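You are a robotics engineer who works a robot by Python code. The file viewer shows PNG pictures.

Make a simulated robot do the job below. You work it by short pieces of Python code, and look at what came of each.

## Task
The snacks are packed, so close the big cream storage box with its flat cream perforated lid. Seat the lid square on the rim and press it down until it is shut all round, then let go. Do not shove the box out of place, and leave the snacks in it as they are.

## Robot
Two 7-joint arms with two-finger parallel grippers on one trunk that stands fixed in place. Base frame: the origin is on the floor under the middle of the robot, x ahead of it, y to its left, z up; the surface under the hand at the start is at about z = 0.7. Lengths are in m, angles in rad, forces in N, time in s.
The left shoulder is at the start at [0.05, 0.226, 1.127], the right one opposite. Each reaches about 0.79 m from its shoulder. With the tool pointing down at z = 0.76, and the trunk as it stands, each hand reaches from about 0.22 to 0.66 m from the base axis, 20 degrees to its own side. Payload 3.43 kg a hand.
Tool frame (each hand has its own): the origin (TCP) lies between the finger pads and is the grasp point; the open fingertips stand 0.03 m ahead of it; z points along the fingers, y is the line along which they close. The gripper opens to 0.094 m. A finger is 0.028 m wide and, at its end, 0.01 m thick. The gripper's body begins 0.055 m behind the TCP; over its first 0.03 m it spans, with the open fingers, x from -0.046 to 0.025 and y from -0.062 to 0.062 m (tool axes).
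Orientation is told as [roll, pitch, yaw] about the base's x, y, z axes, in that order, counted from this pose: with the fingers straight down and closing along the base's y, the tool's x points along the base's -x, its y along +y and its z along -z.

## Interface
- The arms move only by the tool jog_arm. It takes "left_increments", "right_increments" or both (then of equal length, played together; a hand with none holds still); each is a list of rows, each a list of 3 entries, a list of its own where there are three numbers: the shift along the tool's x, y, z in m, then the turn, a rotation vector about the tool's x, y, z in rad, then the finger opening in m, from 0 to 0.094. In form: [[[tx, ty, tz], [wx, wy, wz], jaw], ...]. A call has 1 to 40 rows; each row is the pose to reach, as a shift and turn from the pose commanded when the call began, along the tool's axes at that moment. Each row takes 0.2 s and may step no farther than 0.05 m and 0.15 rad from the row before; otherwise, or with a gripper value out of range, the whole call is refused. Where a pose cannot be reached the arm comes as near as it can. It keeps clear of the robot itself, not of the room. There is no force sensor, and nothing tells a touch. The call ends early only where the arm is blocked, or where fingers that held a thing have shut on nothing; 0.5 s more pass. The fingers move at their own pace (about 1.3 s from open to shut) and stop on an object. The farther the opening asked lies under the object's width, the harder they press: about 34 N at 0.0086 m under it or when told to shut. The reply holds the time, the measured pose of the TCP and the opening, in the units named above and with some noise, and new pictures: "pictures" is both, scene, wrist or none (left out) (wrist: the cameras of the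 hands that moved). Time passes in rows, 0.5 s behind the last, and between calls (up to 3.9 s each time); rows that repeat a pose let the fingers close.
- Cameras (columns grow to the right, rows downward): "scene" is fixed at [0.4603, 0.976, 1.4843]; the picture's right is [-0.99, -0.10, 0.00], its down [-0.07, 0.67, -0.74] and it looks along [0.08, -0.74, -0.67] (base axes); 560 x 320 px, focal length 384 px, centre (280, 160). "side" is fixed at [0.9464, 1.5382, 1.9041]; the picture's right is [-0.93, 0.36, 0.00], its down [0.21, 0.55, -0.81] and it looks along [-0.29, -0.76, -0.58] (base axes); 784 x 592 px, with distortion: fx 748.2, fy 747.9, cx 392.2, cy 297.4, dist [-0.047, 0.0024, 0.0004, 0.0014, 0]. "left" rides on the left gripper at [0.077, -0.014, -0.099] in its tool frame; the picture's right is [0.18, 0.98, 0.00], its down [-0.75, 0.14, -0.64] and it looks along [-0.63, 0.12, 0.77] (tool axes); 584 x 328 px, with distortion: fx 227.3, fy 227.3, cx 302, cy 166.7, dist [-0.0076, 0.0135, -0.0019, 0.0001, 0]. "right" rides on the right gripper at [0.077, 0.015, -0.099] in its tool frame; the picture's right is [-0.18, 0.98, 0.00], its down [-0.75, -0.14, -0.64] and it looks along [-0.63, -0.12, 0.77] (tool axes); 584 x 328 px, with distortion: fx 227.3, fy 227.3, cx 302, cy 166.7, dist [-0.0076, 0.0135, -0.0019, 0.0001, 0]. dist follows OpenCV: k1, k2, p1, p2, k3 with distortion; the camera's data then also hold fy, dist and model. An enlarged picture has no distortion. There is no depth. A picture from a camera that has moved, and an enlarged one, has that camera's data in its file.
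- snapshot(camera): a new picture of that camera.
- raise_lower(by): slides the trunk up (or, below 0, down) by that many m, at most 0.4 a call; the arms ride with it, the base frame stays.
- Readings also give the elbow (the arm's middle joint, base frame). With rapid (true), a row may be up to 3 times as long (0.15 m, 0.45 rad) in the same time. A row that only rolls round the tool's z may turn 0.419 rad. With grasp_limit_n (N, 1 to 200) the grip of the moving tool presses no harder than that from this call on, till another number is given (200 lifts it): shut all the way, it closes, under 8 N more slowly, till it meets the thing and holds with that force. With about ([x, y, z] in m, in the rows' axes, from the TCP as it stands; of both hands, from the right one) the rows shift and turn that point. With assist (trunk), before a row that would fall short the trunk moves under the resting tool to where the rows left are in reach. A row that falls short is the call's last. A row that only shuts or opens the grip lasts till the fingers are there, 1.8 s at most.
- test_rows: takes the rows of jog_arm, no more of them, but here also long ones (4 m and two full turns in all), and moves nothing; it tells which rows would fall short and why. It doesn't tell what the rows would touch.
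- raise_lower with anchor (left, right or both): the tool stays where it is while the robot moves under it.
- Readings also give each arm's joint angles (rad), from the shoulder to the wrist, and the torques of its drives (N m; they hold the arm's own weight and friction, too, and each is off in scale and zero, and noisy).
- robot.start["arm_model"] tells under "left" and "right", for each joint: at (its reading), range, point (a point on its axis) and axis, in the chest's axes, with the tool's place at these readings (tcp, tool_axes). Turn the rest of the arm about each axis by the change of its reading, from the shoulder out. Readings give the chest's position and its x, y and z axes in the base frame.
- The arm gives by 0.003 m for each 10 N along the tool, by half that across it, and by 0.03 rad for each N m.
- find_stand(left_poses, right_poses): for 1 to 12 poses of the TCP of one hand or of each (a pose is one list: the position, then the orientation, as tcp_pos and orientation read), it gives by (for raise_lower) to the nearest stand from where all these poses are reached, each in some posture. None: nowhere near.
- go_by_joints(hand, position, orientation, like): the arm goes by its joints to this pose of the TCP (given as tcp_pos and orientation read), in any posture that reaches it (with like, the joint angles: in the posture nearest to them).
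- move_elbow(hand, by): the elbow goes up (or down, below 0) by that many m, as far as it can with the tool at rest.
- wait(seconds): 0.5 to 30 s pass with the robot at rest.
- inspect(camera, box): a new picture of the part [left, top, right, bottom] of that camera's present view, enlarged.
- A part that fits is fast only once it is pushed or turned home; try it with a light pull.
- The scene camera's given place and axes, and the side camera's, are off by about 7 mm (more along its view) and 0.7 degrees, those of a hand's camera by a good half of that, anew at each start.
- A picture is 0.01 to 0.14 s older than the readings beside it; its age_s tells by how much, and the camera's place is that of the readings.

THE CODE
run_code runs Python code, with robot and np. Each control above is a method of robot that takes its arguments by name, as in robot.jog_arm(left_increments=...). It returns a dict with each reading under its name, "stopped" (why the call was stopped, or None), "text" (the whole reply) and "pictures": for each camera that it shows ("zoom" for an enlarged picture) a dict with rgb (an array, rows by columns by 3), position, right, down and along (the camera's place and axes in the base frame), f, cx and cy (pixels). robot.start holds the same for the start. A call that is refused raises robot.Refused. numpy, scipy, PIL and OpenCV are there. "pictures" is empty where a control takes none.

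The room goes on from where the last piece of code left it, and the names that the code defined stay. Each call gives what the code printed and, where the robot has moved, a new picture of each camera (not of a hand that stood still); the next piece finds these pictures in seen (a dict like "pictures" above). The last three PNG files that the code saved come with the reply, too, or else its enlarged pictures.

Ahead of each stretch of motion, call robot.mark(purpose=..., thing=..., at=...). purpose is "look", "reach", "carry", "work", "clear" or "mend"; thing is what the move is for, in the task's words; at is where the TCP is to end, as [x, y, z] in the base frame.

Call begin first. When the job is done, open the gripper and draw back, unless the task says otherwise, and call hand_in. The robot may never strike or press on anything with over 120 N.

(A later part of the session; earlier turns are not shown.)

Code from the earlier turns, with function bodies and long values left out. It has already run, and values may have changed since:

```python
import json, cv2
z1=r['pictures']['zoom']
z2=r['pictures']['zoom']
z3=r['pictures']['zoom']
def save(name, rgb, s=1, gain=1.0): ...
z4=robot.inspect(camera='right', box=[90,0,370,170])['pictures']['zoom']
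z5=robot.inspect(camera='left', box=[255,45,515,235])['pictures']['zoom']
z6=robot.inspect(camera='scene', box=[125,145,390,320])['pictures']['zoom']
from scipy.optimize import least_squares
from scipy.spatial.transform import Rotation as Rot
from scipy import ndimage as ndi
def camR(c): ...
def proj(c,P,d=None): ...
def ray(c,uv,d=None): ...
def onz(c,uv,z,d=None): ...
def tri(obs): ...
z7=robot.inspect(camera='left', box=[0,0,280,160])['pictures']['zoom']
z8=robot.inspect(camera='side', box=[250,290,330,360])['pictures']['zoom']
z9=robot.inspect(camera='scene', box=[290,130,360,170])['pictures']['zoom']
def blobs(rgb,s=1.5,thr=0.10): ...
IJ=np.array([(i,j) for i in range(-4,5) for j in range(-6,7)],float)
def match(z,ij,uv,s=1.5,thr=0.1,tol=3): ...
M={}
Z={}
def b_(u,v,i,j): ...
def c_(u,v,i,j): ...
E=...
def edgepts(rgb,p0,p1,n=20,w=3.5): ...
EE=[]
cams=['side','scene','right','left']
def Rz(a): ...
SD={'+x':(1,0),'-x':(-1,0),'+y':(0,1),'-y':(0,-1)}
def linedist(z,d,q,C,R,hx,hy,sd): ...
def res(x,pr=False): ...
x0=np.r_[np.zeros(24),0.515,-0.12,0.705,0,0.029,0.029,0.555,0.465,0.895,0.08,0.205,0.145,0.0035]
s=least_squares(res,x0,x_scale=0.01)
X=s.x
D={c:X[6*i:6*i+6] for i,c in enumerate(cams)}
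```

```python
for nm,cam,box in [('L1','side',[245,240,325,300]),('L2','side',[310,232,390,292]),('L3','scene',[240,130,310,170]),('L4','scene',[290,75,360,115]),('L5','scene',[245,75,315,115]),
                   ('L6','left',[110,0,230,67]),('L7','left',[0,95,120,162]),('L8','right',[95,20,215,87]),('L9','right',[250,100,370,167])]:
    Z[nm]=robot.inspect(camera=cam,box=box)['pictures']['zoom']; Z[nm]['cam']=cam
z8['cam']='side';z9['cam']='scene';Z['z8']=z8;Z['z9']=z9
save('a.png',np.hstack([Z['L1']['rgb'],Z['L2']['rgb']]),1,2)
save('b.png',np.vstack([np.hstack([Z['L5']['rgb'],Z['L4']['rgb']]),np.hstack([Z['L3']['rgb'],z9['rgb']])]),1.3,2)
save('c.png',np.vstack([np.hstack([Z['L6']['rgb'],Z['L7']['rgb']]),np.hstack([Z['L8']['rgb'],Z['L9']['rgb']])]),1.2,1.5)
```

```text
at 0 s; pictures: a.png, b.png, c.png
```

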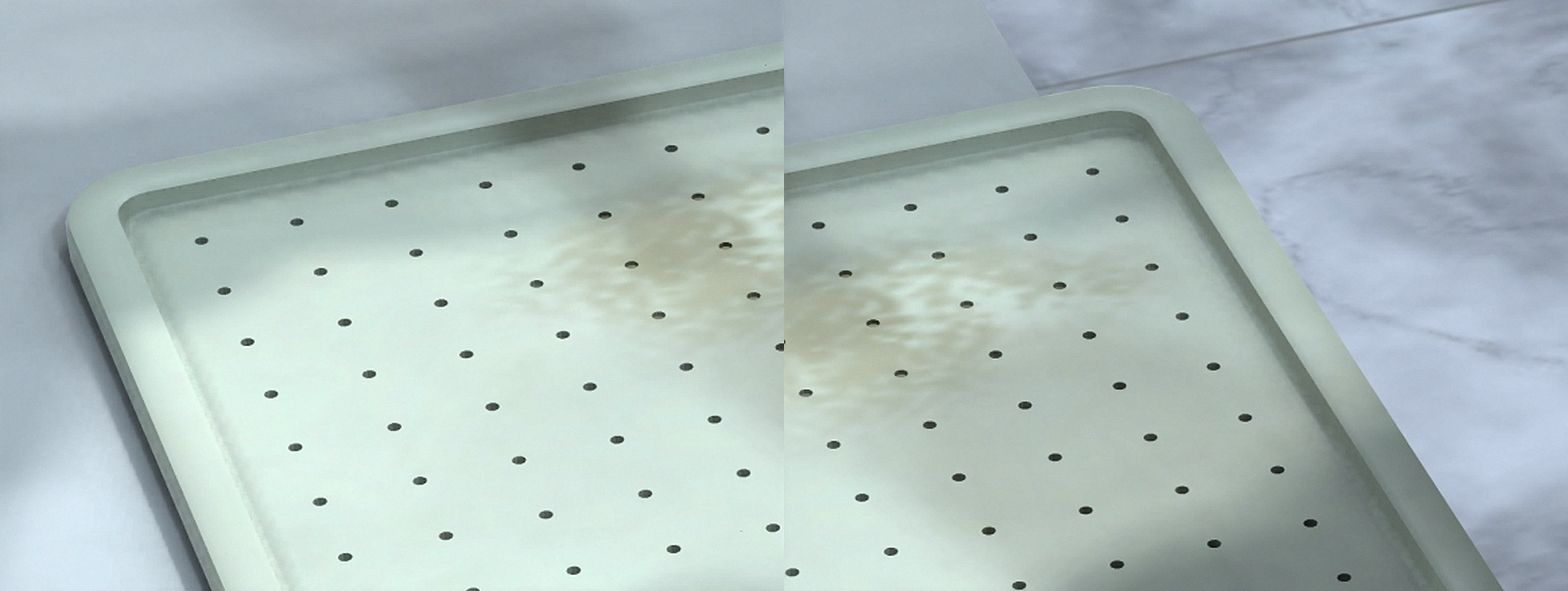

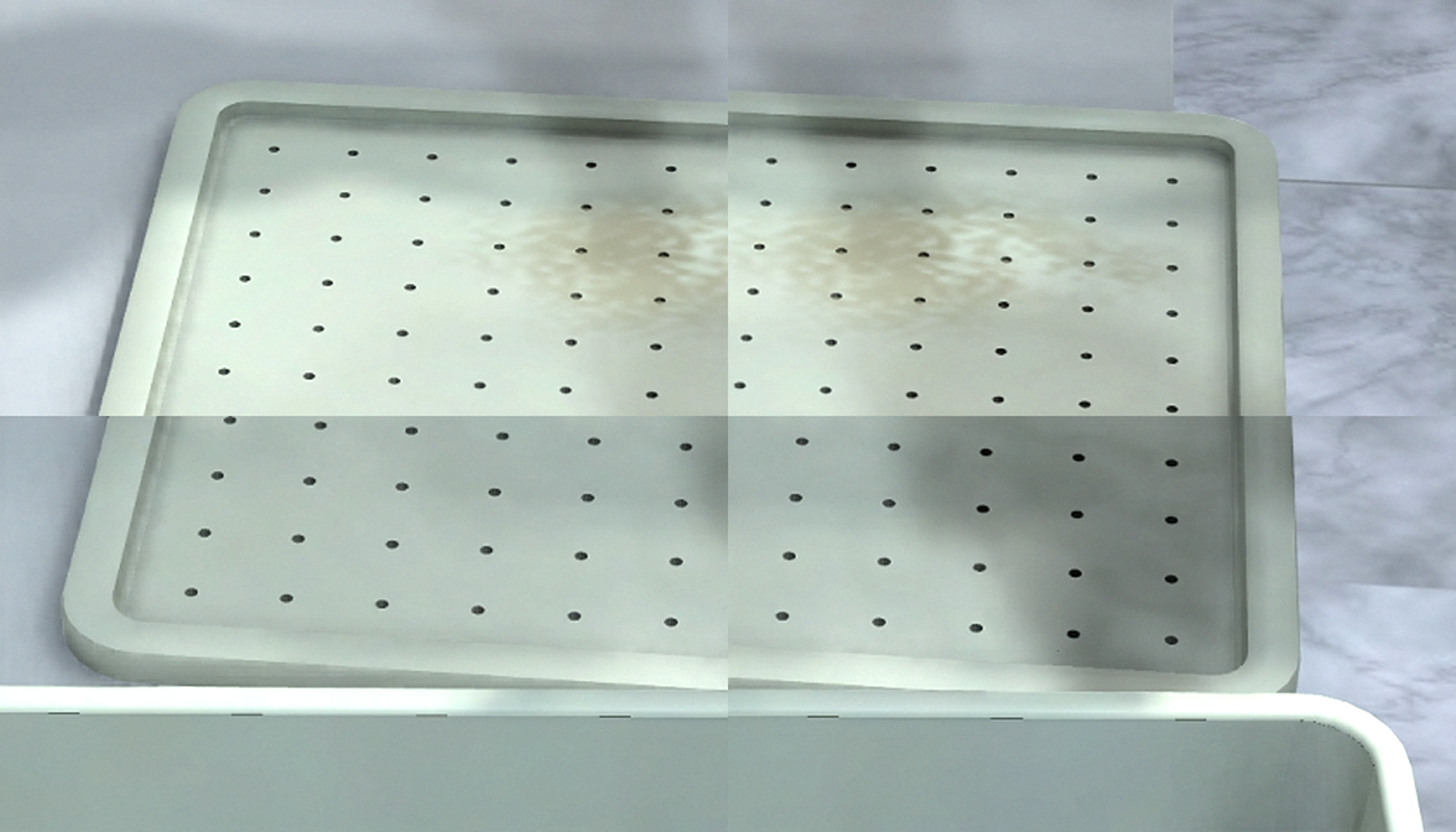

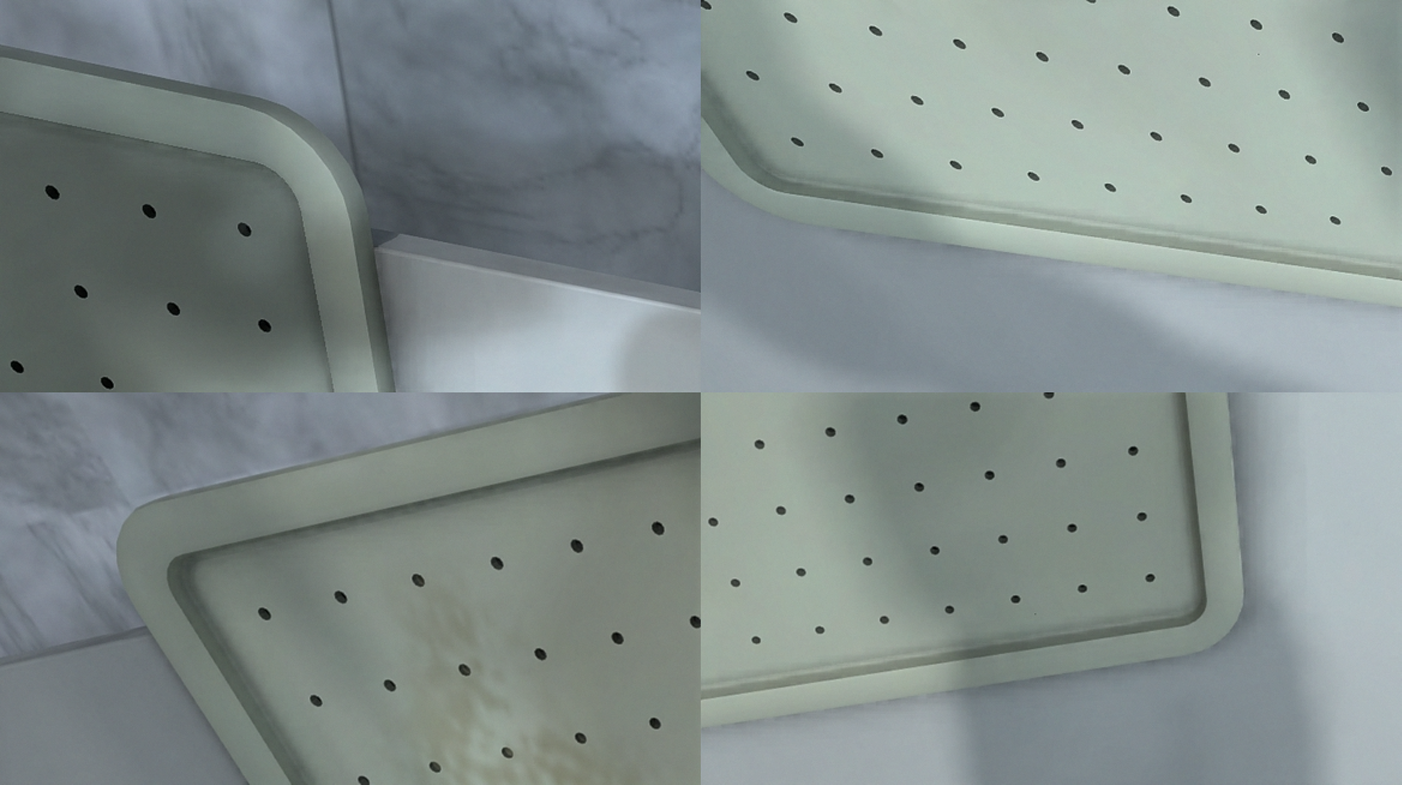

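```python
LC=X[24:27].copy(); LY=X[27]; PITCH=X[28:30].copy(); BC=X[30:33].copy(); BY=X[33]
def fitrect(obs,x0):
    f=lambda x: np.concatenate([linedist(Z[n],D[Z[n]['cam']],[q],LC+[0,0,x[2]],Rz(LY),x[0],x[1],sd) for n,sd,q in obs])
    s=least_squares(f,x0); print(s.x,(s.fun*1000).round(1)); return s.x
outer=fitrect([('L2','-x',(1380-784,397)),('L2','-y',(950-784,114)),('L1','-y',(400,115)),('L1','+x',(224,588)),('z8','+y',(800/1.5,617/1.5)),('z9','-x',(873/2,200/2)),('L5','+x',b_(130,285,0,0)),
 ('L6','+y',c_(374,380,0,0)),('L6','-x',c_(100,77,0,0)),('L7','+x',c_(1200,280,1,0)),('L8','-y',c_(200,711,0,1)),('L9','+y',c_(1236,500,1,1)),('L9','+x',c_(1000,682,1,1))],[.15,.21,.01])
inner=fitrect([('L2','-x',(1330-784,397)),('L2','-y',(950-784,141)),('L1','-y',(400,142)),('z9','-x',(797/2,200/2)),
 ('L6','+y',c_(331,380,0,0)),('L6','-x',c_(100,131,0,0)),('L7','+x',c_(1200,251,1,0)),('L8','-y',c_(245,711,0,1)),('L9','+y',c_(1196,500,1,1)),('L9','+x',c_(1000,654,1,1))],[.15,.21,.01])
for n,sd,q in [('L6','+y',c_(393,380,0,0)),('L6','-x',c_(100,65,0,0)),('L3','+y',b_(170,685,0,1)),('L1','+x',(210,588))]:
    print(least_squares(lambda x: linedist(Z[n],D[Z[n]['cam']],[q],LC+[0,0,x[0]],Rz(LY),outer[0],outer[1],sd),[0]).x)
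for zt in (0.70,0.704):
    print('table edge',onz(Z['L6'],[c_(400,251,0,0),c_(690,309,0,0)],zt,D['left']),onz(Z['L2'],[(1010-784,45)],zt,D['side']),onz(Z['L4'],[b_(1172,60,1,0)],zt,D['scene']),onz(z2,[(648,484),(614,426),(400,567),(255,558),(640,412)],zt,D['side']))
def Rtool(yaw,pitch=0,flip=1):
    # fingers point along heading yaw, pitched down by pitch; flip=+1: tool y up
    z=np.array([np.cos(yaw)*np.cos(pitch),np.sin(yaw)*np.cos(pitch),-np.sin(pitch)])
    y=flip*np.array([np.cos(yaw)*np.sin(pitch),np.sin(yaw)*np.sin(pitch),np.cos(pitch)])
    return np.stack([np.cross(y,z),y,z],1)
R0=np.diag([-1.,1,-1])
def ori(R): return Rot.from_matrix(R@R0.T).as_euler('xyz')
def Rori(o): return Rot.from_euler('xyz',o).as_matrix()@R0
AM=robot.start['arm_model']
def fk(h,q,chest=np.array([0,0,1.1265])):
    m=AM[h];R=np.eye(3);t=np.zeros(3);pts=[]
    for a,p,ax,qq in zip(m['at'],m['point'],m['axis'],q):
        p=np.array(p);ax=np.array(ax);ax/=np.linalg.norm(ax); pts.append(R@p+t+chest)
        Ri=Rot.from_rotvec(ax*(qq-a)).as_matrix(); t=t+R@(p-Ri@p);R=R@Ri
    return R@np.array(m['tcp'])+t+chest,R@np.array(m['tool_axes']).T,np.array(pts)
for h in('left','right'):
  for flip in(1,-1):
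    for dy in(0,-0.3,-0.5):
        g=np.array([-0.145,0,0.003])
        p1=LC+Rz(LY)@g; p2=BC+Rz(BY+np.pi/2)@g+[0,0,0.02]
        poses=[[*p1,*ori(Rtool(LY+dy,0,flip))],[*p2,*ori(Rtool(BY+np.pi/2+dy,0,flip))]]
        try:
            r=robot.find_stand(**{h+'_poses':[[float(v) for v in p] for p in poses]}); print(h,flip,dy,r['text'])
        except Exception as e: print(e)
```

```text
[0.1528 0.2075 0.0067] [-0.2 -0.2 -0.1 -0.1  0.4 -0.1  0.9 -0.7 -0.3  0.2  0.2  0.3 -0.5]
[0.138  0.1924 0.0067] [ 1.  -0.   0.2 -0.2  0.1 -0.1 -0.6 -0.  -0.1 -0.2]
[-0.0053]
[-0.0067]
[-0.0051]
[-0.0082]
table edge [[0.3926 0.1089 0.7   ]
 [0.393  0.2014 0.7   ]] [[ 0.3926 -0.3667  0.7   ]] [[ 0.3939 -0.3731  0.7   ]] [[0.3935 0.6517 0.7   ]
 [0.3921 0.5849 0.7   ]
 [0.614  0.6572 0.7   ]
 [0.7181 0.6084 0.7   ]
 [0.3642 0.5786 0.7   ]]
table edge [[0.3915 0.1107 0.704 ]
 [0.3918 0.2024 0.704 ]] [[ 0.3944 -0.3604  0.704 ]] [[ 0.3942 -0.3662  0.704 ]] [[0.3953 0.6547 0.704 ]
 [0.3939 0.5881 0.704 ]
 [0.6151 0.6601 0.704 ]
 [0.7188 0.6115 0.704 ]
 [0.3661 0.5817 0.704 ]]
left 1 0 by: -0.1
left 1 -0.3 by: -0.1
left 1 -0.5 by: -0.1
left -1 0 by: None
left -1 -0.3 by: None
left -1 -0.5 by: None
right 1 0 by: None
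right 1 -0.3 by: None
right 1 -0.5 by: None
right -1 0 by: None
right -1 -0.3 by: None
right -1 -0.5 by: None
at 0 s; pictures: scene, side
```

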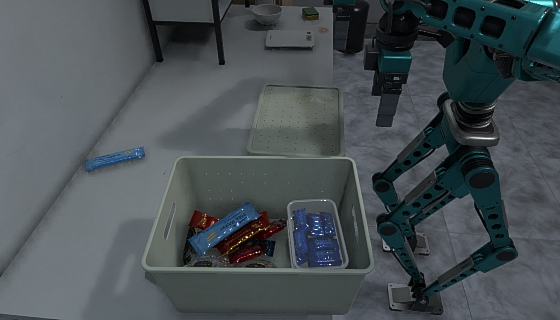

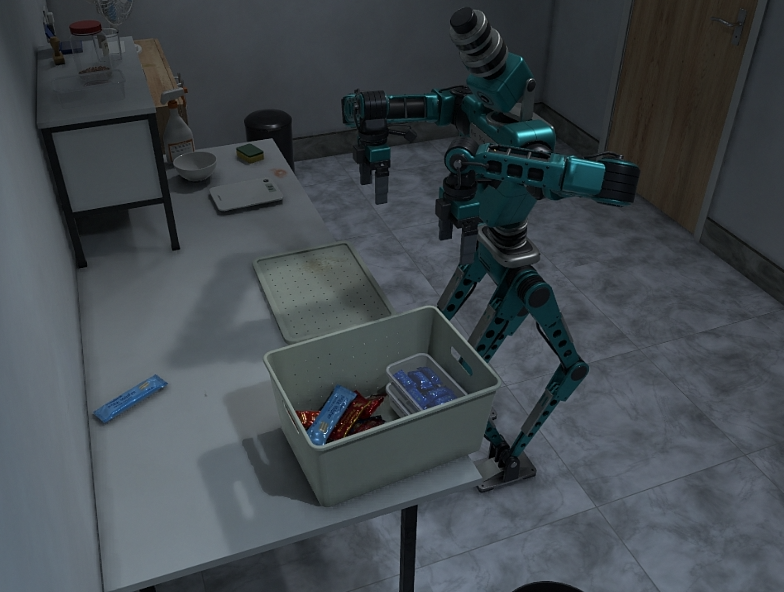

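```python
def fl(a): return [float(v) for v in a]
def pose(p,R): return fl([*p,*ori(R)])
for h,flip in(('left',1),('right',1),('right',-1)):
    for dy in(0,-0.2,-0.4,-0.6):
        g=np.array([-0.156,0,0.001])
        p1=LC+Rz(LY)@g; p2=BC+Rz(BY+np.pi/2)@g+[0,0,0.02]
        R1=Rtool(LY+dy,0,flip);R2=Rtool(BY+np.pi/2+dy,0,flip)
        ps=[pose(p1-0.045*R1[:,2],R1),pose(p1,R1),pose(p2,R2),pose(p2-0.05*R2[:,2],R2)]
        print(h,flip,dy,[robot.find_stand(**{h+'_poses':[p]})['text'] for p in ps],robot.find_stand(**{h+'_poses':ps})['text'])
def ik(h,p,R,q0,cz=1.1265,w=0.003):
    lo,hi=np.array(AM[h]['range']).T; ch=np.array([0,0,cz]); q0=np.clip(q0,lo+1e-3,hi-1e-3)
    def f(q):
        P,RR,_=fk(h,q,ch); return np.r_[P-p,0.3*Rot.from_matrix(RR@R.T).as_rotvec(),w*(q-q0)]
    s=least_squares(f,q0,bounds=(lo,hi)); return s.x,np.linalg.norm(s.fun[:6]),fk(h,s.x,ch)[2]
rng=np.random.default_rng(0)
lo,hi=np.array(AM['left']['range']).T
for dy in (0,-0.4):
  for nm,p,R in(('pick',p1,Rtool(LY+dy)),('place',p2,Rtool(BY+np.pi/2+dy))):
    S=[]
    for i in range(25):
        q,e,pts=ik('left',p,R,rng.uniform(lo,hi),1.0265)
        if e<0.002:S.append(np.r_[q,pts[3]])
    print(dy,nm); S=np.array(S); print(S[np.argsort(S[:,2])].round(2) if len(S) else None)
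```

```text
left 1 0 ['by: None', 'by: None', 'by: -0.1', 'by: -0.1'] by: None
left 1 -0.2 ['by: None', 'by: -0.1', 'by: -0.1', 'by: -0.1'] by: None
left 1 -0.4 ['by: None', 'by: -0.1', 'by: -0.1', 'by: -0.1'] by: None
left 1 -0.6 ['by: 0.1', 'by: -0.1', 'by: 0.0', 'by: 0.0'] by: None
right 1 0 ['by: None', 'by: None', 'by: None', 'by: None'] by: None
right 1 -0.2 ['by: None', 'by: None', 'by: None', 'by: None'] by: None
right 1 -0.4 ['by: None', 'by: None', 'by: None', 'by: -0.1'] by: None
right 1 -0.6 ['by: None', 'by: None', 'by: None', 'by: -0.1'] by: None
right -1 0 ['by: 0.1', 'by: 0.0', 'by: None', 'by: None'] by: None
right -1 -0.2 ['by: 0.1', 'by: 0.0', 'by: None', 'by: None'] by: None
right -1 -0.4 ['by: 0.1', 'by: 0.0', 'by: None', 'by: -0.1'] by: None
right -1 -0.6 ['by: None', 'by: -0.1', 'by: None', 'by: -0.1'] by: None
0 pick
[[ 0.91 -0.26 -2.2   1.44 -0.43 -2.01  0.47  0.27  0.13  0.84]
 [ 0.91 -0.26 -2.2   1.44 -0.43 -2.01  0.47  0.27  0.13  0.84]
 [ 0.86 -0.22 -2.14  1.45 -0.52 -1.98  0.41  0.26  0.14  0.83]
 [ 0.36 -0.07 -1.59  1.45 -1.21 -1.57  0.06  0.16  0.19  0.74]
 [ 0.08 -0.1  -1.28  1.45 -1.52 -1.29  0.    0.08  0.17  0.73]
 [-0.28 -0.3  -0.88  1.45 -2.04 -0.88  0.1  -0.02  0.12  0.75]
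 [-0.32 -0.33 -0.83  1.44  1.01  0.83 -3.   -0.03  0.11  0.75]
 [-0.33 -0.33 -0.82  1.44  1.01  0.83 -3.   -0.03  0.11  0.75]
 [-0.35 -0.35 -0.8   1.44 -2.18 -0.8   0.16 -0.03  0.11  0.76]
 [-0.39 -0.4  -0.74  1.44  0.85  0.75 -2.92 -0.04  0.1   0.77]
 [-0.4  -0.4  -0.74  1.45  0.84  0.75 -2.92 -0.04  0.09  0.77]]
0 place
[[ 0.95  0.03 -0.46  0.95  1.85  2.01  2.86  0.31  0.22  0.87]
 [ 0.95  0.03 -0.46  0.95 -1.3  -2.01 -0.28  0.31  0.22  0.87]
 [ 0.95  0.03 -0.46  0.95 -1.3  -2.01 -0.28  0.31  0.22  0.87]
 [ 0.91 -0.26  0.12  0.95  1.27  1.71  2.86  0.29  0.15  0.86]
 [ 0.95 -0.4   0.43  0.95  0.98  1.57  2.93  0.29  0.11  0.88]
 [ 0.95 -0.4   0.43  0.95 -2.16 -1.57 -0.21  0.29  0.11  0.88]
 [ 0.95 -0.4   0.43  0.95 -2.16 -1.57 -0.21  0.29  0.11  0.88]
 [ 0.95 -0.4   0.43  0.95 -2.17 -1.57 -0.21  0.29  0.11  0.88]]
-0.4 pick
[[ 1.09 -0.13 -2.36  1.67 -0.53 -1.77  0.58  0.31  0.17  0.87]
 [ 0.71  0.12 -1.93  1.67 -0.96 -1.45  0.24  0.24  0.24  0.79]
 [ 0.44  0.17 -1.64  1.67 -1.17 -1.2   0.1   0.18  0.26  0.75]
 [ 0.44  0.17 -1.63  1.67 -1.18 -1.2   0.1   0.18  0.26  0.75]
 [ 0.37  0.17 -1.56  1.67 -1.23 -1.13  0.07  0.16  0.26  0.74]
 [-0.12  0.03 -1.01  1.67 -1.65 -0.61 -0.02  0.02  0.22  0.72]
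 [-0.22 -0.04 -0.9   1.67 -1.78 -0.48  0.01 -0.    0.2   0.73]
 [-0.49 -0.34 -0.58  1.67  0.09  0.18 -2.18 -0.07  0.12  0.77]
 [-0.52 -0.39 -0.53  1.67  2.86 -0.19  1.28 -0.07  0.1   0.78]
 [-0.53 -0.4  -0.52  1.67 -0.4   0.2  -1.75 -0.08  0.1   0.78]
 [-0.53 -0.4  -0.52  1.67 -0.4   0.2  -1.75 -0.08  0.1   0.78]
 [-0.53 -0.4  -0.52  1.67  2.74 -0.2   1.39 -0.08  0.1   0.78]]
-0.4 place
[[ 1.93  0.21 -2.57  1.44 -2.16  1.89 -2.32  0.34  0.28  1.12]
 [ 1.93  0.21 -2.57  1.44 -2.16  1.89 -2.32  0.34  0.28  1.12]
 [ 1.93  0.21 -2.57  1.44  0.98 -1.89  0.82  0.34  0.28  1.12]
 [ 1.84  0.33 -2.37  1.44  0.78 -2.01  0.71  0.34  0.31  1.09]
 [ 1.84  0.33 -2.37  1.44 -2.37  2.01 -2.43  0.34  0.31  1.09]
 [ 1.84  0.33 -2.37  1.44  0.77 -2.01  0.71  0.34  0.31  1.09]
 [ 0.92  0.38 -0.9   1.44 -0.78 -2.01 -0.27  0.29  0.33  0.86]
 [ 0.92  0.38 -0.9   1.44 -0.78 -2.01 -0.27  0.29  0.32  0.86]
 [ 0.92  0.38 -0.9   1.44 -0.78 -2.01 -0.27  0.29  0.32  0.86]
 [ 0.92  0.38 -0.9   1.44 -0.78 -2.01 -0.27  0.29  0.32  0.86]
 [ 0.69  0.09 -0.4   1.44 -1.27 -1.68 -0.47  0.26  0.25  0.81]
 [ 0.65 -0.02 -0.26  1.44 -1.41 -1.56 -0.5   0.25  0.21  0.8 ]
 [ 0.64 -0.4   0.19  1.44  1.29  1.17  2.66  0.23  0.11  0.81]
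 [ 0.64 -0.4   0.19  1.44 -1.85 -1.17 -0.48  0.23  0.11  0.81]
 [ 0.64 -0.4   0.19  1.44 -1.85 -1.17 -0.48  0.23  0.11  0.81]]
at 0 s; pictures: scene, side
```

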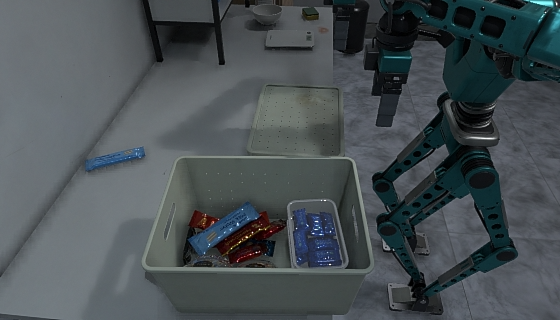

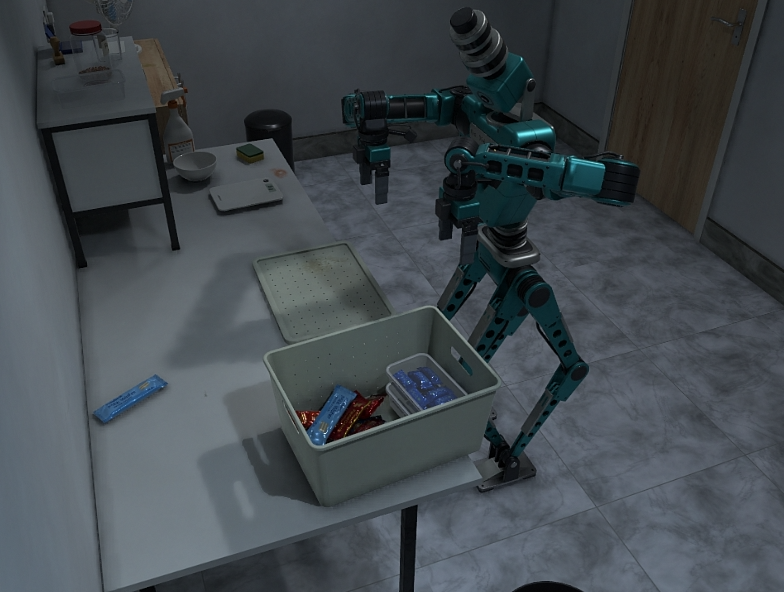

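```python
g1=robot.inspect(camera='side',box=[415,140,575,280])['pictures']['zoom']
g2=robot.inspect(camera='side',box=[325,115,445,210])['pictures']['zoom']
g3=robot.inspect(camera='scene',box=[330,20,560,320])['pictures']['zoom']
save('a.png',g1['rgb'],1.3,2);save('b.png',g2['rgb'],1.3,2);save('c.png',g3['rgb'],2,2)
for dy in(-0.2,-0.3,-0.4,-0.5):
    R1=Rtool(LY+dy)
    for oy in (0,0.03,0.07,0.12,0.2):
        print(dy,oy,[robot.find_stand(left_poses=[pose([x,LC[1]+oy,0.707],R1)])['text'][4:] for x in(0.315,0.33,0.345,0.358)])
```

```text
-0.2 0 ['None', 'None', '-0.1', '-0.1']
-0.2 0.03 ['None', 'None', '-0.1', '-0.1']
-0.2 0.07 ['None', 'None', '-0.1', '-0.1']
-0.2 0.12 ['None', 'None', '-0.1', '-0.1']
-0.2 0.2 ['0.1', '0.1', '0.0', '0.0']
-0.3 0 ['None', 'None', '-0.1', '-0.1']
-0.3 0.03 ['None', 'None', '-0.1', '-0.1']
-0.3 0.07 ['None', 'None', '-0.1', '-0.1']
-0.3 0.12 ['None', 'None', '-0.1', '-0.1']
-0.3 0.2 ['0.1', '0.0', '0.0', '0.0']
-0.4 0 ['None', 'None', '-0.1', '-0.1']
-0.4 0.03 ['None', 'None', '-0.1', '-0.1']
-0.4 0.07 ['None', 'None', '-0.1', '-0.1']
-0.4 0.12 ['None', 'None', '-0.1', '0.0']
-0.4 0.2 ['0.0', '0.0', '0.0', '0.0']
-0.5 0 ['None', '-0.1', '-0.1', '-0.1']
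-0.5 0.03 ['None', 'None', '-0.1', '-0.1']
-0.5 0.07 ['None', 'None', '-0.1', '-0.1']
-0.5 0.12 ['None', '0.0', '0.0', '0.0']
-0.5 0.2 ['0.0', '0.0', '0.0', '0.0']
at 0 s; pictures: scene, side, a.png, b.png, c.png
```

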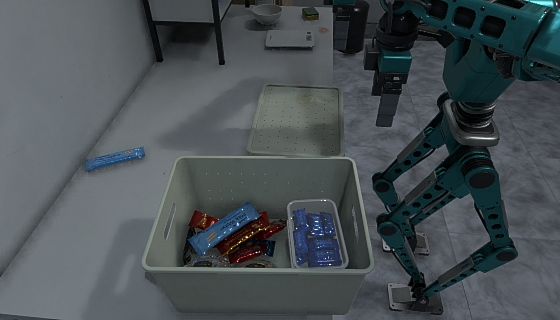

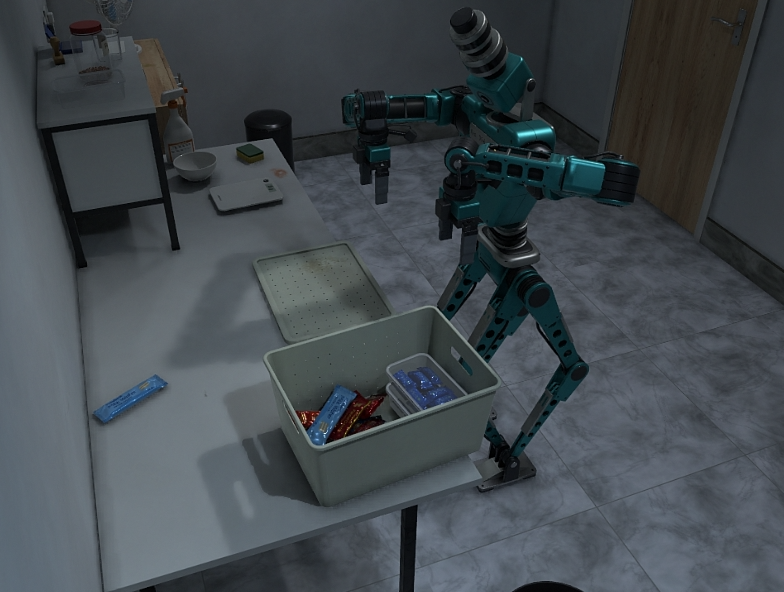

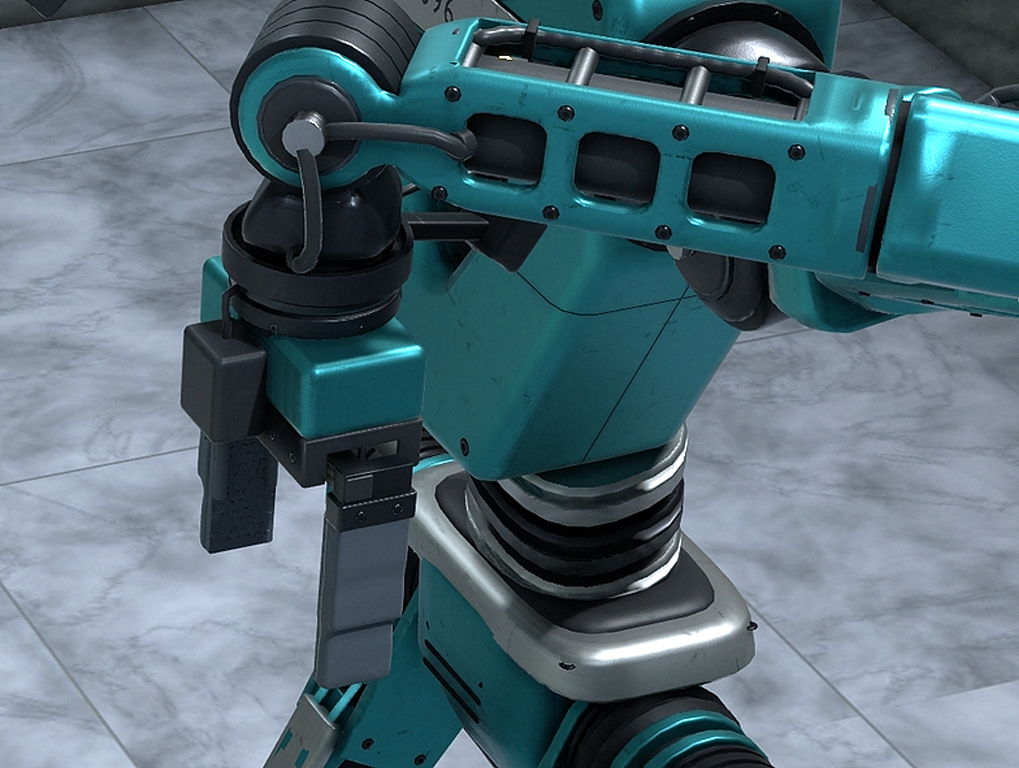

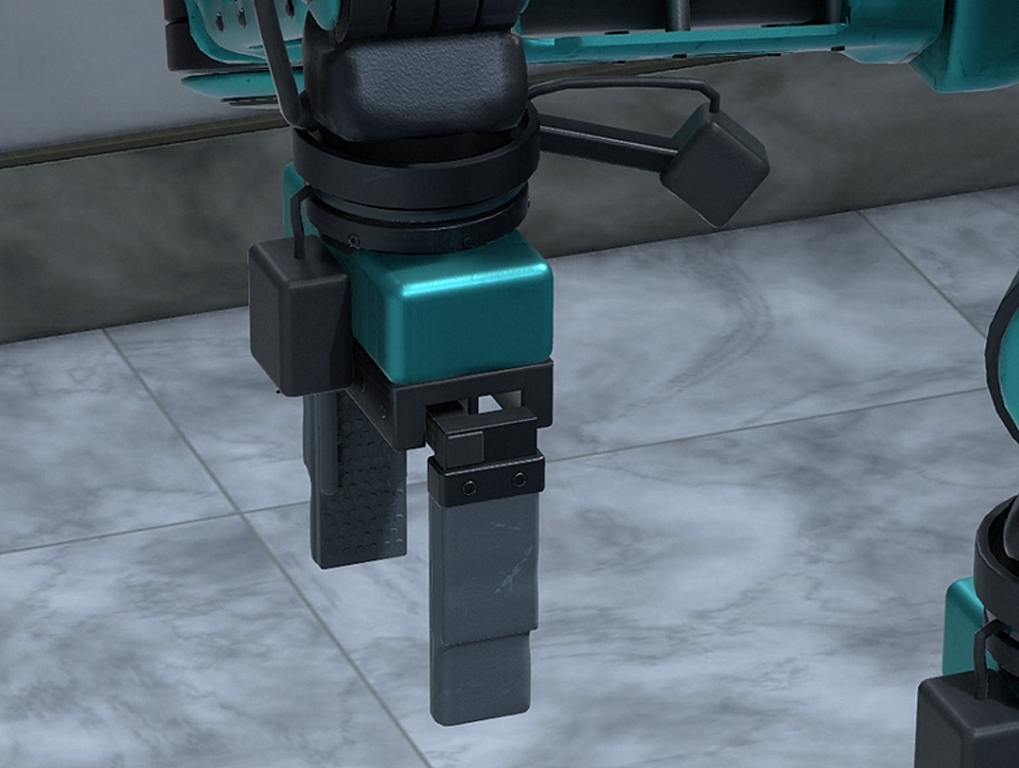

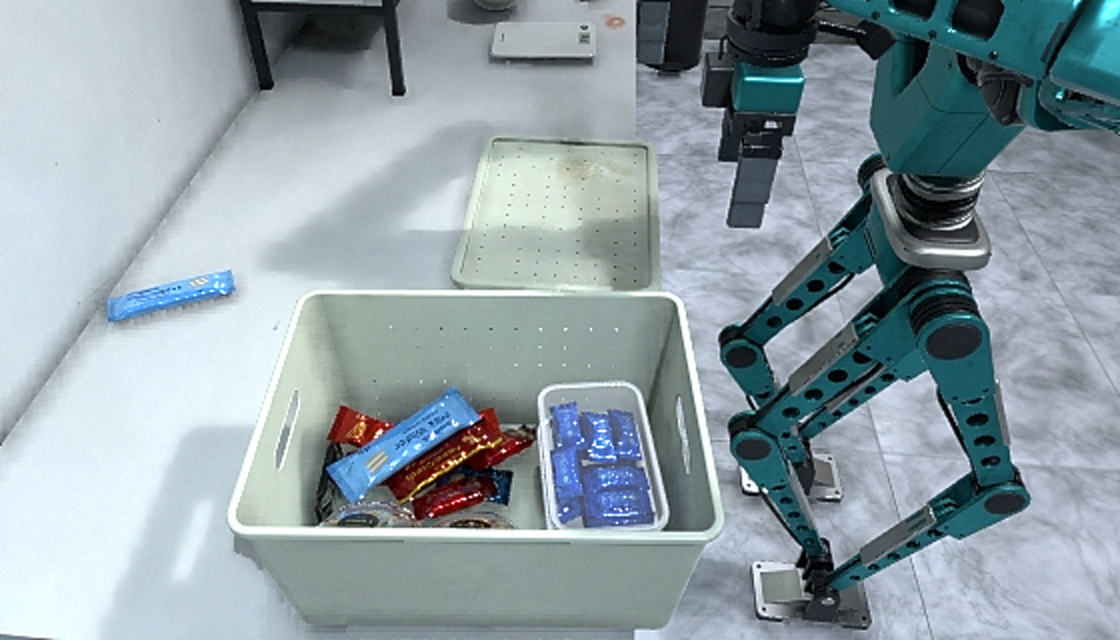

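```python
from scipy.interpolate import PchipInterpolator
from scipy.spatial.transform import Slerp
ST=robot.start
def cur(h,r=None):
    r=r or ST; return np.array(r[h+'_tcp_pos'],float),Rori(r[h+'_orientation'])
def rows(start,poses):
    p0,Rr=start
    return [[fl(Rr.T@(np.array(p)-p0)),fl(Rot.from_matrix(Rr.T@R).as_rotvec()),float(j)] for p,R,j in poses]
def path(W,n=None,step=0.035,turn=0.11,ease=0.6):
    P=np.array([w[0] for w in W],float);Rs=Rot.from_matrix([w[1] for w in W]);J=np.array([w[2] for w in W])
    d=np.maximum(np.linalg.norm(np.diff(P,axis=0),axis=1)/step,(Rs[1:]*Rs[:-1].inv()).magnitude()/turn)+1e-6
    t=np.r_[0,np.cumsum(d)]; n=n or int(np.ceil(t[-1]*1.1))+1
    u=np.linspace(0,1,n+1)[1:]; u=(1-ease)*u+ease*(3*u*u-2*u**3); u=np.clip(u*t[-1],0,t[-1])
    return list(zip(PchipInterpolator(t,P)(u),Slerp(t,Rs)(u).as_matrix(),np.interp(u,t,J)))
DY=-0.45
Rg=Rtool(LY+DY); Rp=Rtool(BY+np.pi/2+DY)
pl,Rl=cur('left'); pr,Rr=cur('right')
up=np.array([0,0,0.1])
Rm=Slerp([0,1],Rot.from_matrix([Rl,Rg]))(0.5).as_matrix()
A=path([(pl,Rl,.094),([0.31,0.21,1.0],Rm,.08),([0.335,0.15,0.807],Rg,.07)])
Bp=path([(pr,Rr,.094),([0.39,-0.2,1.09],Rz(-0.4)@Rr,.094),([0.29,-0.43,1.09],Rz(-0.8)@Rr,.094)],n=len(A))
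G=np.array([0.355,LC[1],0.707])
rest=[([0.348,0.0,0.707],Rg,.06),(G,Rg,.05),([0.39,-0.1,0.80],Rg,.01),([0.47,-0.03,0.95],Rtool(-0.3),.01),([0.56,0.15,0.96],Rtool(0.4),.01),([0.565,0.318,0.95],Rp,.01),([0.565,0.318,0.92],Rp,.01),([0.565,0.26,0.92],Rp,.01)]
q=np.array(ST['left_joint angles'])
for p,R,j in A+path([(A[-1][0],Rg,.07)]+[(np.array(p)+up,R,j) for p,R,j in rest]):
    q,e,pts=ik('left',p,R,q); print(np.round(p,2),q.round(2),round(e,4),pts[3].round(2))
print(len(A))
print(robot.test_rows(left_increments=rows((pl,Rl),A),right_increments=rows((pr,Rr),Bp))['text'])
L=A+[(np.array(p)+up,R,j) for p,R,j in rest]
r=robot.test_rows(left_increments=rows((pl,Rl),L),right_increments=rows((pr,Rr),Bp+[Bp[-1]]*len(rest)));print(r)
```

```text
[0.33 0.33 1.08] [-0.14  1.98  0.47  2.13  2.04 -1.6   0.66] 0.0 [0.08 0.5  1.25]
[0.33 0.32 1.08] [-0.13  1.98  0.48  2.17  2.02 -1.57  0.67] 0.0 [0.08 0.5  1.25]
[0.32 0.31 1.08] [-0.12  1.99  0.49  2.23  1.98 -1.54  0.68] 0.0 [0.08 0.5  1.25]
[0.32 0.3  1.07] [-0.12  2.    0.5   2.3   1.94 -1.5   0.7 ] 0.0 [0.08 0.5  1.26]
[0.32 0.29 1.07] [-0.12  2.01  0.52  2.36  1.89 -1.46  0.72] 0.0 [0.08 0.5  1.26]
[0.32 0.28 1.06] [-0.13  2.03  0.54  2.44  1.82 -1.41  0.76] 0.0 [0.09 0.49 1.27]
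[0.32 0.27 1.06] [-0.16  2.06  0.56  2.51  1.74 -1.35  0.8 ] 0.0005 [0.09 0.49 1.28]
[0.31 0.26 1.05] [-0.23  2.13  0.61  2.51  1.68 -1.3   0.81] 0.0187 [0.11 0.48 1.29]
[0.31 0.25 1.04] [-0.32  2.2   0.67  2.51  1.6  -1.26  0.83] 0.0369 [0.12 0.46 1.3 ]
[0.31 0.23 1.03] [-0.44  2.27  0.74  2.51  1.49 -1.25  0.88] 0.0545 [0.15 0.45 1.31]
[0.31 0.22 1.02] [-0.58  2.34  0.83  2.51  1.35 -1.28  0.95] 0.0708 [0.18 0.43 1.3 ]
[0.31 0.21 1.01] [-0.76  2.41  0.91  2.51  1.17 -1.36  1.03] 0.0851 [0.22 0.42 1.29]
[0.31 0.21 0.99] [-0.99  2.51  0.98  2.51  0.94 -1.51  1.11] 0.0958 [0.27 0.39 1.26]
[0.31 0.2  0.98] [-1.15  2.57  0.89  2.51  0.63 -1.6   1.16] 0.1005 [0.3  0.38 1.22]
[0.31 0.19 0.96] [-1.15  2.57  0.61  2.51  0.24 -1.52  1.24] 0.0999 [0.3  0.38 1.22]
[0.31 0.18 0.95] [-1.15  2.57  0.34  2.51 -0.15 -1.51  1.33] 0.0931 [0.29 0.39 1.21]
[0.32 0.18 0.93] [-1.15  2.57  0.19  2.51 -0.39 -1.52  1.34] 0.0845 [0.29 0.39 1.21]
[0.32 0.17 0.91] [-1.15  2.57  0.11  2.51 -0.54 -1.54  1.31] 0.079 [0.29 0.39 1.21]
[0.32 0.17 0.89] [-1.15  2.57  0.06  2.51 -0.64 -1.55  1.26] 0.0791 [0.29 0.39 1.21]
[0.32 0.16 0.87] [-1.15  2.57  0.02  2.51 -0.72 -1.55  1.21] 0.0848 [0.29 0.39 1.21]
[0.33 0.16 0.86] [-1.15  2.57  0.    2.51 -0.79 -1.55  1.15] 0.0943 [0.29 0.39 1.21]
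[0.33 0.15 0.84] [-0.3   0.94 -0.82  2.27 -1.39 -0.73  0.36] 0.0001 [0.01 0.46 0.94]
[0.33 0.15 0.83] [-0.27  0.93 -0.85  2.19 -1.52 -0.7   0.46] 0.0 [0.01 0.46 0.94]
[0.33 0.15 0.82] [-0.23  0.93 -0.88  2.13 -1.64 -0.69  0.55] 0.0 [0.02 0.46 0.93]
[0.34 0.15 0.81] [-0.2   0.92 -0.91  2.07 -1.72 -0.69  0.62] 0.0 [0.02 0.46 0.93]
[0.34 0.14 0.81] [-0.2   0.88 -0.92  2.07 -1.7  -0.67  0.56] 0.0 [0.02 0.45 0.92]
[0.34 0.12 0.81] [-0.19  0.82 -0.92  2.06 -1.67 -0.65  0.49] 0.0 [0.02 0.44 0.91]
[0.34 0.1  0.81] [-0.18  0.75 -0.93  2.05 -1.64 -0.63  0.42] 0.0 [0.02 0.42 0.9 ]
[0.34 0.08 0.81] [-0.16  0.68 -0.95  2.04 -1.61 -0.62  0.33] 0.0 [0.02 0.4  0.88]
[0.34 0.05 0.81] [-0.15  0.6  -0.96  2.01 -1.57 -0.61  0.25] 0.0 [0.02 0.38 0.87]
[0.35 0.03 0.81] [-0.13  0.51 -0.98  1.98 -1.55 -0.6   0.17] 0.0 [0.03 0.36 0.85]
[ 0.35 -0.    0.81] [-0.11  0.42 -1.01  1.93 -1.53 -0.6   0.09] 0.0 [0.03 0.33 0.84]
[ 0.35 -0.04  0.81] [-0.09  0.3  -1.04  1.86 -1.52 -0.61  0.03] 0.0 [0.03 0.3  0.83]
[ 0.35 -0.08  0.81] [-0.06  0.18 -1.07  1.76 -1.53 -0.63 -0.02] 0.0 [0.04 0.26 0.82]
[ 0.35 -0.11  0.81] [-0.04  0.1  -1.09  1.69 -1.54 -0.64 -0.03] 0.0 [0.05 0.24 0.82]
[ 0.36 -0.11  0.82] [-0.04  0.09 -1.07  1.72 -1.48 -0.62 -0.1 ] 0.0 [0.05 0.23 0.82]
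[ 0.37 -0.1   0.86] [ 0.    0.09 -1.06  1.83 -1.26 -0.64 -0.32] 0.0 [0.06 0.23 0.82]
[ 0.39 -0.1   0.9 ] [ 0.09  0.09 -1.06  1.93 -1.04 -0.72 -0.52] 0.0 [0.09 0.23 0.82]
[ 0.41 -0.09  0.94] [ 0.16  0.06 -1.04  2.   -0.9  -0.81 -0.65] 0.0 [0.11 0.23 0.83]
[ 0.42 -0.08  0.98] [ 0.25  0.04 -1.    2.07 -0.77 -0.91 -0.77] 0.0 [0.13 0.22 0.83]
[ 0.44 -0.06  1.02] [ 0.33  0.03 -0.94  2.12 -0.65 -1.01 -0.86] 0.0 [0.16 0.22 0.84]
[ 0.46 -0.04  1.04] [ 0.4   0.03 -0.88  2.15 -0.56 -1.07 -0.91] 0.0 [0.18 0.22 0.85]
[ 0.48 -0.02  1.05] [ 0.43  0.03 -0.83  2.14 -0.55 -1.1  -0.92] 0.0 [0.19 0.22 0.86]
[0.5  0.   1.05] [ 0.44  0.02 -0.78  2.1  -0.62 -1.14 -0.9 ] 0.0 [0.19 0.22 0.86]
[0.52 0.04 1.06] [ 0.46  0.02 -0.72  2.07 -0.68 -1.17 -0.88] 0.0 [0.2  0.22 0.86]
[0.54 0.07 1.06] [ 0.48  0.03 -0.66  2.02 -0.73 -1.2  -0.85] 0.0 [0.21 0.22 0.86]
[0.55 0.11 1.06] [ 0.5   0.04 -0.61  1.98 -0.79 -1.23 -0.83] 0.0 [0.21 0.23 0.87]
[0.56 0.14 1.06] [ 0.52  0.04 -0.56  1.94 -0.85 -1.27 -0.8 ] 0.0 [0.22 0.23 0.87]
[0.56 0.17 1.06] [ 0.53  0.04 -0.53  1.91 -0.92 -1.31 -0.78] 0.0 [0.22 0.23 0.87]
[0.56 0.2  1.06] [ 0.54  0.06 -0.49  1.88 -0.97 -1.36 -0.76] 0.0 [0.22 0.23 0.88]
[0.56 0.23 1.06] [ 0.56  0.07 -0.45  1.85 -1.02 -1.39 -0.74] 0.0 [0.23 0.24 0.88]
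[0.56 0.26 1.06] [ 0.57  0.08 -0.42  1.8  -1.07 -1.43 -0.71] 0.0 [0.23 0.24 0.88]
[0.56 0.28 1.06] [ 0.6   0.09 -0.39  1.75 -1.11 -1.46 -0.69] 0.0 [0.24 0.25 0.89]
[0.56 0.3  1.06] [ 0.62  0.09 -0.37  1.68 -1.16 -1.5  -0.65] 0.0 [0.24 0.25 0.89]
[0.56 0.31 1.05] [ 0.66  0.09 -0.35  1.61 -1.21 -1.55 -0.62] 0.0 [0.25 0.24 0.9 ]
[0.56 0.32 1.05] [ 0.69  0.07 -0.35  1.54 -1.26 -1.6  -0.59] 0.0 [0.26 0.24 0.9 ]
[0.56 0.32 1.03] [ 0.67  0.07 -0.35  1.5  -1.28 -1.61 -0.53] 0.0 [0.25 0.24 0.9 ]
[0.56 0.32 1.02] [ 0.65  0.06 -0.36  1.48 -1.29 -1.61 -0.5 ] 0.0 [0.25 0.24 0.9 ]
[0.56 0.3  1.02] [ 0.66  0.04 -0.38  1.47 -1.31 -1.63 -0.49] 0.0 [0.25 0.23 0.9 ]
[0.56 0.28 1.02] [ 0.67  0.   -0.41  1.44 -1.33 -1.66 -0.49] 0.0 [0.25 0.22 0.9 ]
[0.56 0.26 1.02] [ 0.69 -0.04 -0.43  1.41 -1.36 -1.69 -0.47] 0.0 [0.26 0.2  0.9 ]
25
left hand would fall short: row 8, 9, 10, 11, 12, 13, 14, 15, 16, 17, 18, 19, 20, 21, 22, 23, 24, 25 (row 8: joint 4 at its end (1 is at the shoulder); short by 0.015 m and 0.105 rad; another posture of the arm reaches the last pose; with assist the robot looks for a place from which the rows are in reach)
right hand would fall short: row 23, 24, 25 (row 23: joint 1, 6 at its end (1 is at the shoulder); short by 0.006 m and 0.0 rad; another posture of the arm reaches the last pose; with assist the robot looks for a place from which the rows are in reach)
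{'stopped': None, 'text': 'left hand would fall short: row 8, 9, 10, 11, 12, 13, 14, 15, 16, 17, 18, 19, 20, 21, 22, 23, 24, 25, 26, 27, 28, 29, 30, 31, 32, 33 (row 8: joint 4 at its end (1 is at the shoulder); short by 0.015 m and 0.105 rad; another posture of the arm reaches the last pose; with assist the robot looks for a place from which the rows are in reach)\nright hand would fall short: row 23, 24, 25, 26, 27, 28, 29, 30, 31, 32, 33 (row 23: joint 1, 6 at its end (1 is at the shoulder); short by 0.006 m and 0.0 rad; another posture of the arm reaches the last pose; with assist the robot looks for a place from which the rows are in reach)', 'left hand would fall short': 'row 8, 9, 10, 11, 12, 13, 14, 15, 16, 17, 18, 19, 20, 21, 22, 23, 24, 25, 26, 27, 28, 29, 30, 31, 32, 33 (row 8: joint 4 at its end (1 is at the shoulder); short by 0.015 m and 0.105 rad; another posture of the arm reaches the last pose; with assist the robot looks for a place from which the rows are in reach)', 'right hand would fall short': 'row 23, 24, 25, 26, 27, 28, 29, 30, 31, 32, 33 (row 23: joint 1, 6 at its end (1 is at the shoulder); short by 0.006 m and 0.0 rad; another posture of the arm reaches the last pose; with assist the robot looks for a place from which the rows are in reach)', 'pictures': {}}
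at 0 s; pictures: scene, side
```

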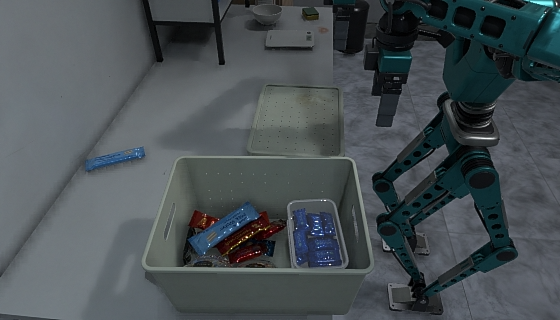

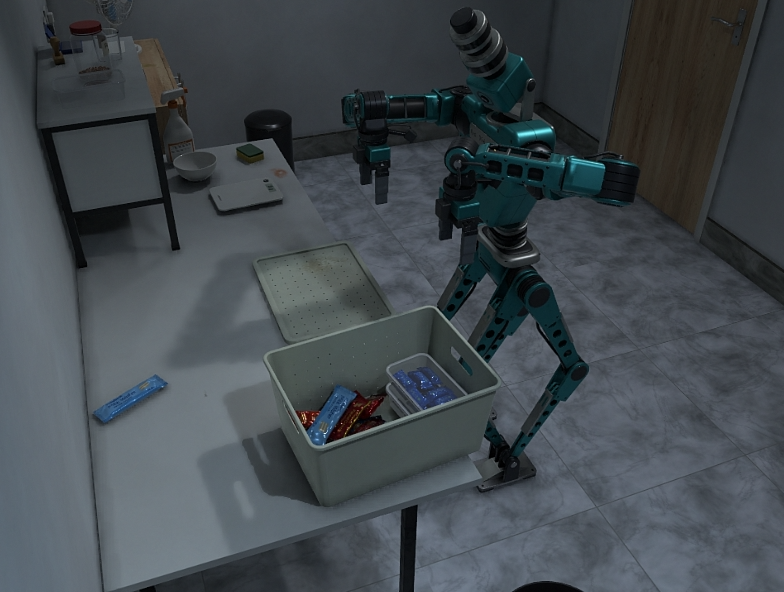

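```python
SL=Slerp([0,1],Rot.from_matrix([Rl,Rg]))
def boxdist(p):
    q=Rz(BY).T@(np.array(p)-[BC[0],BC[1],0.8]); return np.linalg.norm(np.maximum(abs(q)-[0.205,0.149,0.105],0))
A=path([(pl,Rl,.094),([0.40,0.23,1.04],SL(0.3).as_matrix(),.088),([0.44,0.14,0.96],SL(0.6).as_matrix(),.08),([0.41,0.12,0.86],SL(0.85).as_matrix(),.075),([0.345,0.14,0.807],Rg,.07)])
q=np.array(ST['left_joint angles'])
for p,R,j in A:
    q,e,pts=ik('left',p,R,q); print(np.round(p,2),q.round(2),round(e,4),pts[3].round(2),np.round([boxdist(p),boxdist(p+R@[0.09,0,-0.1]),boxdist(pts[5])],2))
L=A+[(np.array(p)+up,R,j) for p,R,j in rest]
for end,mid in [([0.36,-0.42,1.09],[0.42,-0.2,1.09]),([0.36,-0.44,1.05],[0.42,-0.2,1.07]),([0.33,-0.46,1.0],[0.41,-0.2,1.05])]:
    Bp=path([(pr,Rr,.094),(mid,Rz(-0.4)@Rr,.094),(end,Rz(-0.8)@Rr,.094)],n=18); Bp+=[Bp[-1]]*(len(A)-len(Bp))
    r=robot.test_rows(left_increments=rows((pl,Rl),L),right_increments=rows((pr,Rr),Bp+[Bp[-1]]*len(rest)));print(len(A),r['text'])
```

```text
[0.33 0.33 1.08] [-0.17  2.    0.48  2.11  2.05 -1.58  0.65] 0.0 [0.09 0.5  1.26] [0.18 0.3  0.37]
[0.34 0.32 1.08] [-0.19  2.03  0.5   2.13  2.03 -1.53  0.65] 0.0 [0.1  0.49 1.26] [0.18 0.29 0.37]
[0.35 0.31 1.08] [-0.23  2.07  0.52  2.15  1.99 -1.47  0.66] 0.0 [0.1  0.49 1.27] [0.17 0.28 0.36]
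[0.36 0.3  1.07] [-0.26  2.12  0.55  2.18  1.95 -1.4   0.67] 0.0 [0.11 0.48 1.28] [0.17 0.27 0.36]
[0.37 0.28 1.07] [-0.3   2.17  0.57  2.22  1.89 -1.33  0.69] 0.0 [0.12 0.47 1.29] [0.16 0.26 0.35]
[0.38 0.27 1.06] [-0.34  2.22  0.59  2.25  1.81 -1.26  0.72] 0.0 [0.13 0.46 1.3 ] [0.16 0.25 0.34]
[0.39 0.25 1.05] [-0.39  2.28  0.62  2.28  1.72 -1.19  0.77] 0.0 [0.14 0.45 1.31] [0.16 0.23 0.34]
[0.4  0.24 1.05] [-0.43  2.34  0.63  2.32  1.6  -1.13  0.84] 0.0 [0.16 0.44 1.32] [0.16 0.22 0.33]
[0.4  0.22 1.04] [-0.49  2.4   0.65  2.35  1.46 -1.09  0.92] 0.0 [0.17 0.42 1.32] [0.16 0.2  0.32]
[0.41 0.21 1.02] [-0.56  2.48  0.67  2.38  1.29 -1.07  1.03] 0.0 [0.19 0.4  1.33] [0.16 0.19 0.31]
[0.42 0.19 1.01] [-0.64  2.55  0.68  2.39  1.11 -1.09  1.14] 0.0 [0.22 0.38 1.33] [0.16 0.17 0.29]
[0.43 0.17 1.  ] [-0.8   2.57  0.76  2.4   0.92 -1.2   1.18] 0.0 [0.25 0.38 1.3 ] [0.17 0.16 0.28]
[0.44 0.15 0.98] [-0.97  2.57  0.83  2.4   0.72 -1.33  1.16] 0.0 [0.27 0.38 1.26] [0.18 0.14 0.27]
[0.44 0.14 0.97] [-1.12  2.57  0.87  2.4   0.52 -1.43  1.12] 0.0 [0.29 0.38 1.23] [0.18 0.13 0.25]
[0.44 0.14 0.95] [-1.15  2.57  0.78  2.41  0.33 -1.42  1.11] 0.0109 [0.3  0.38 1.22] [0.18 0.11 0.23]
[0.44 0.13 0.93] [-1.15  2.57  0.66  2.42  0.15 -1.4   1.13] 0.0265 [0.3  0.38 1.22] [0.18 0.1  0.21]
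[0.43 0.13 0.91] [-1.15  2.57  0.55  2.43 -0.03 -1.38  1.13] 0.0432 [0.29 0.38 1.22] [0.19 0.09 0.19]
[0.42 0.12 0.89] [-1.15  2.57  0.46  2.43 -0.2  -1.37  1.14] 0.06 [0.29 0.38 1.22] [0.19 0.09 0.18]
[0.42 0.12 0.87] [-1.15  2.57  0.37  2.42 -0.34 -1.36  1.13] 0.0756 [0.29 0.39 1.21] [0.19 0.09 0.17]
[0.41 0.12 0.86] [-1.15  2.57  0.29  2.41 -0.48 -1.36  1.13] 0.0893 [0.29 0.39 1.21] [0.19 0.08 0.16]
[0.4  0.12 0.84] [-1.15  2.57  0.22  2.41 -0.6  -1.37  1.11] 0.1011 [0.29 0.39 1.21] [0.19 0.08 0.15]
[0.38 0.13 0.83] [-1.15  2.57  0.15  2.41 -0.71 -1.39  1.1 ] 0.1115 [0.29 0.39 1.21] [0.18 0.08 0.15]
[0.37 0.13 0.82] [-1.15  2.57  0.08  2.42 -0.81 -1.41  1.08] 0.1206 [0.29 0.39 1.21] [0.18 0.07 0.15]
[0.36 0.14 0.81] [-1.15  2.57  0.03  2.42 -0.89 -1.43  1.07] 0.1285 [0.29 0.39 1.21] [0.17 0.08 0.15]
[0.34 0.14 0.81] [-1.15  2.17 -0.    2.4  -1.2  -1.18  0.91] 0.1341 [0.21 0.48 1.18] [0.17 0.08 0.17]
25 left hand would fall short: row 15, 16, 17, 18, 19, 20, 21, 22, 23, 24, 25, 26, 27, 28, 29, 30, 31, 32, 33 (row 15: joint 1, 2 at its end (1 is at the shoulder); short by 0.014 m and 0.087 rad; another posture of the arm reaches the last pose; with assist the robot looks for a place from which the rows are in reach)
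25 left hand would fall short: row 15, 16, 17, 18, 19, 20, 21, 22, 23, 24, 25, 26, 27, 28, 29, 30, 31, 32, 33 (row 15: joint 1, 2 at its end (1 is at the shoulder); short by 0.014 m and 0.087 rad; another posture of the arm reaches the last pose; with assist the robot looks for a place from which the rows are in reach)
25 left hand would fall short: row 15, 16, 17, 18, 19, 20, 21, 22, 23, 24, 25, 26, 27, 28, 29, 30, 31, 32, 33 (row 15: joint 1, 2 at its end (1 is at the shoulder); short by 0.014 m and 0.087 rad; another posture of the arm reaches the last pose; with assist the robot looks for a place from which the rows are in reach)
at 0 s; pictures: scene, side
```

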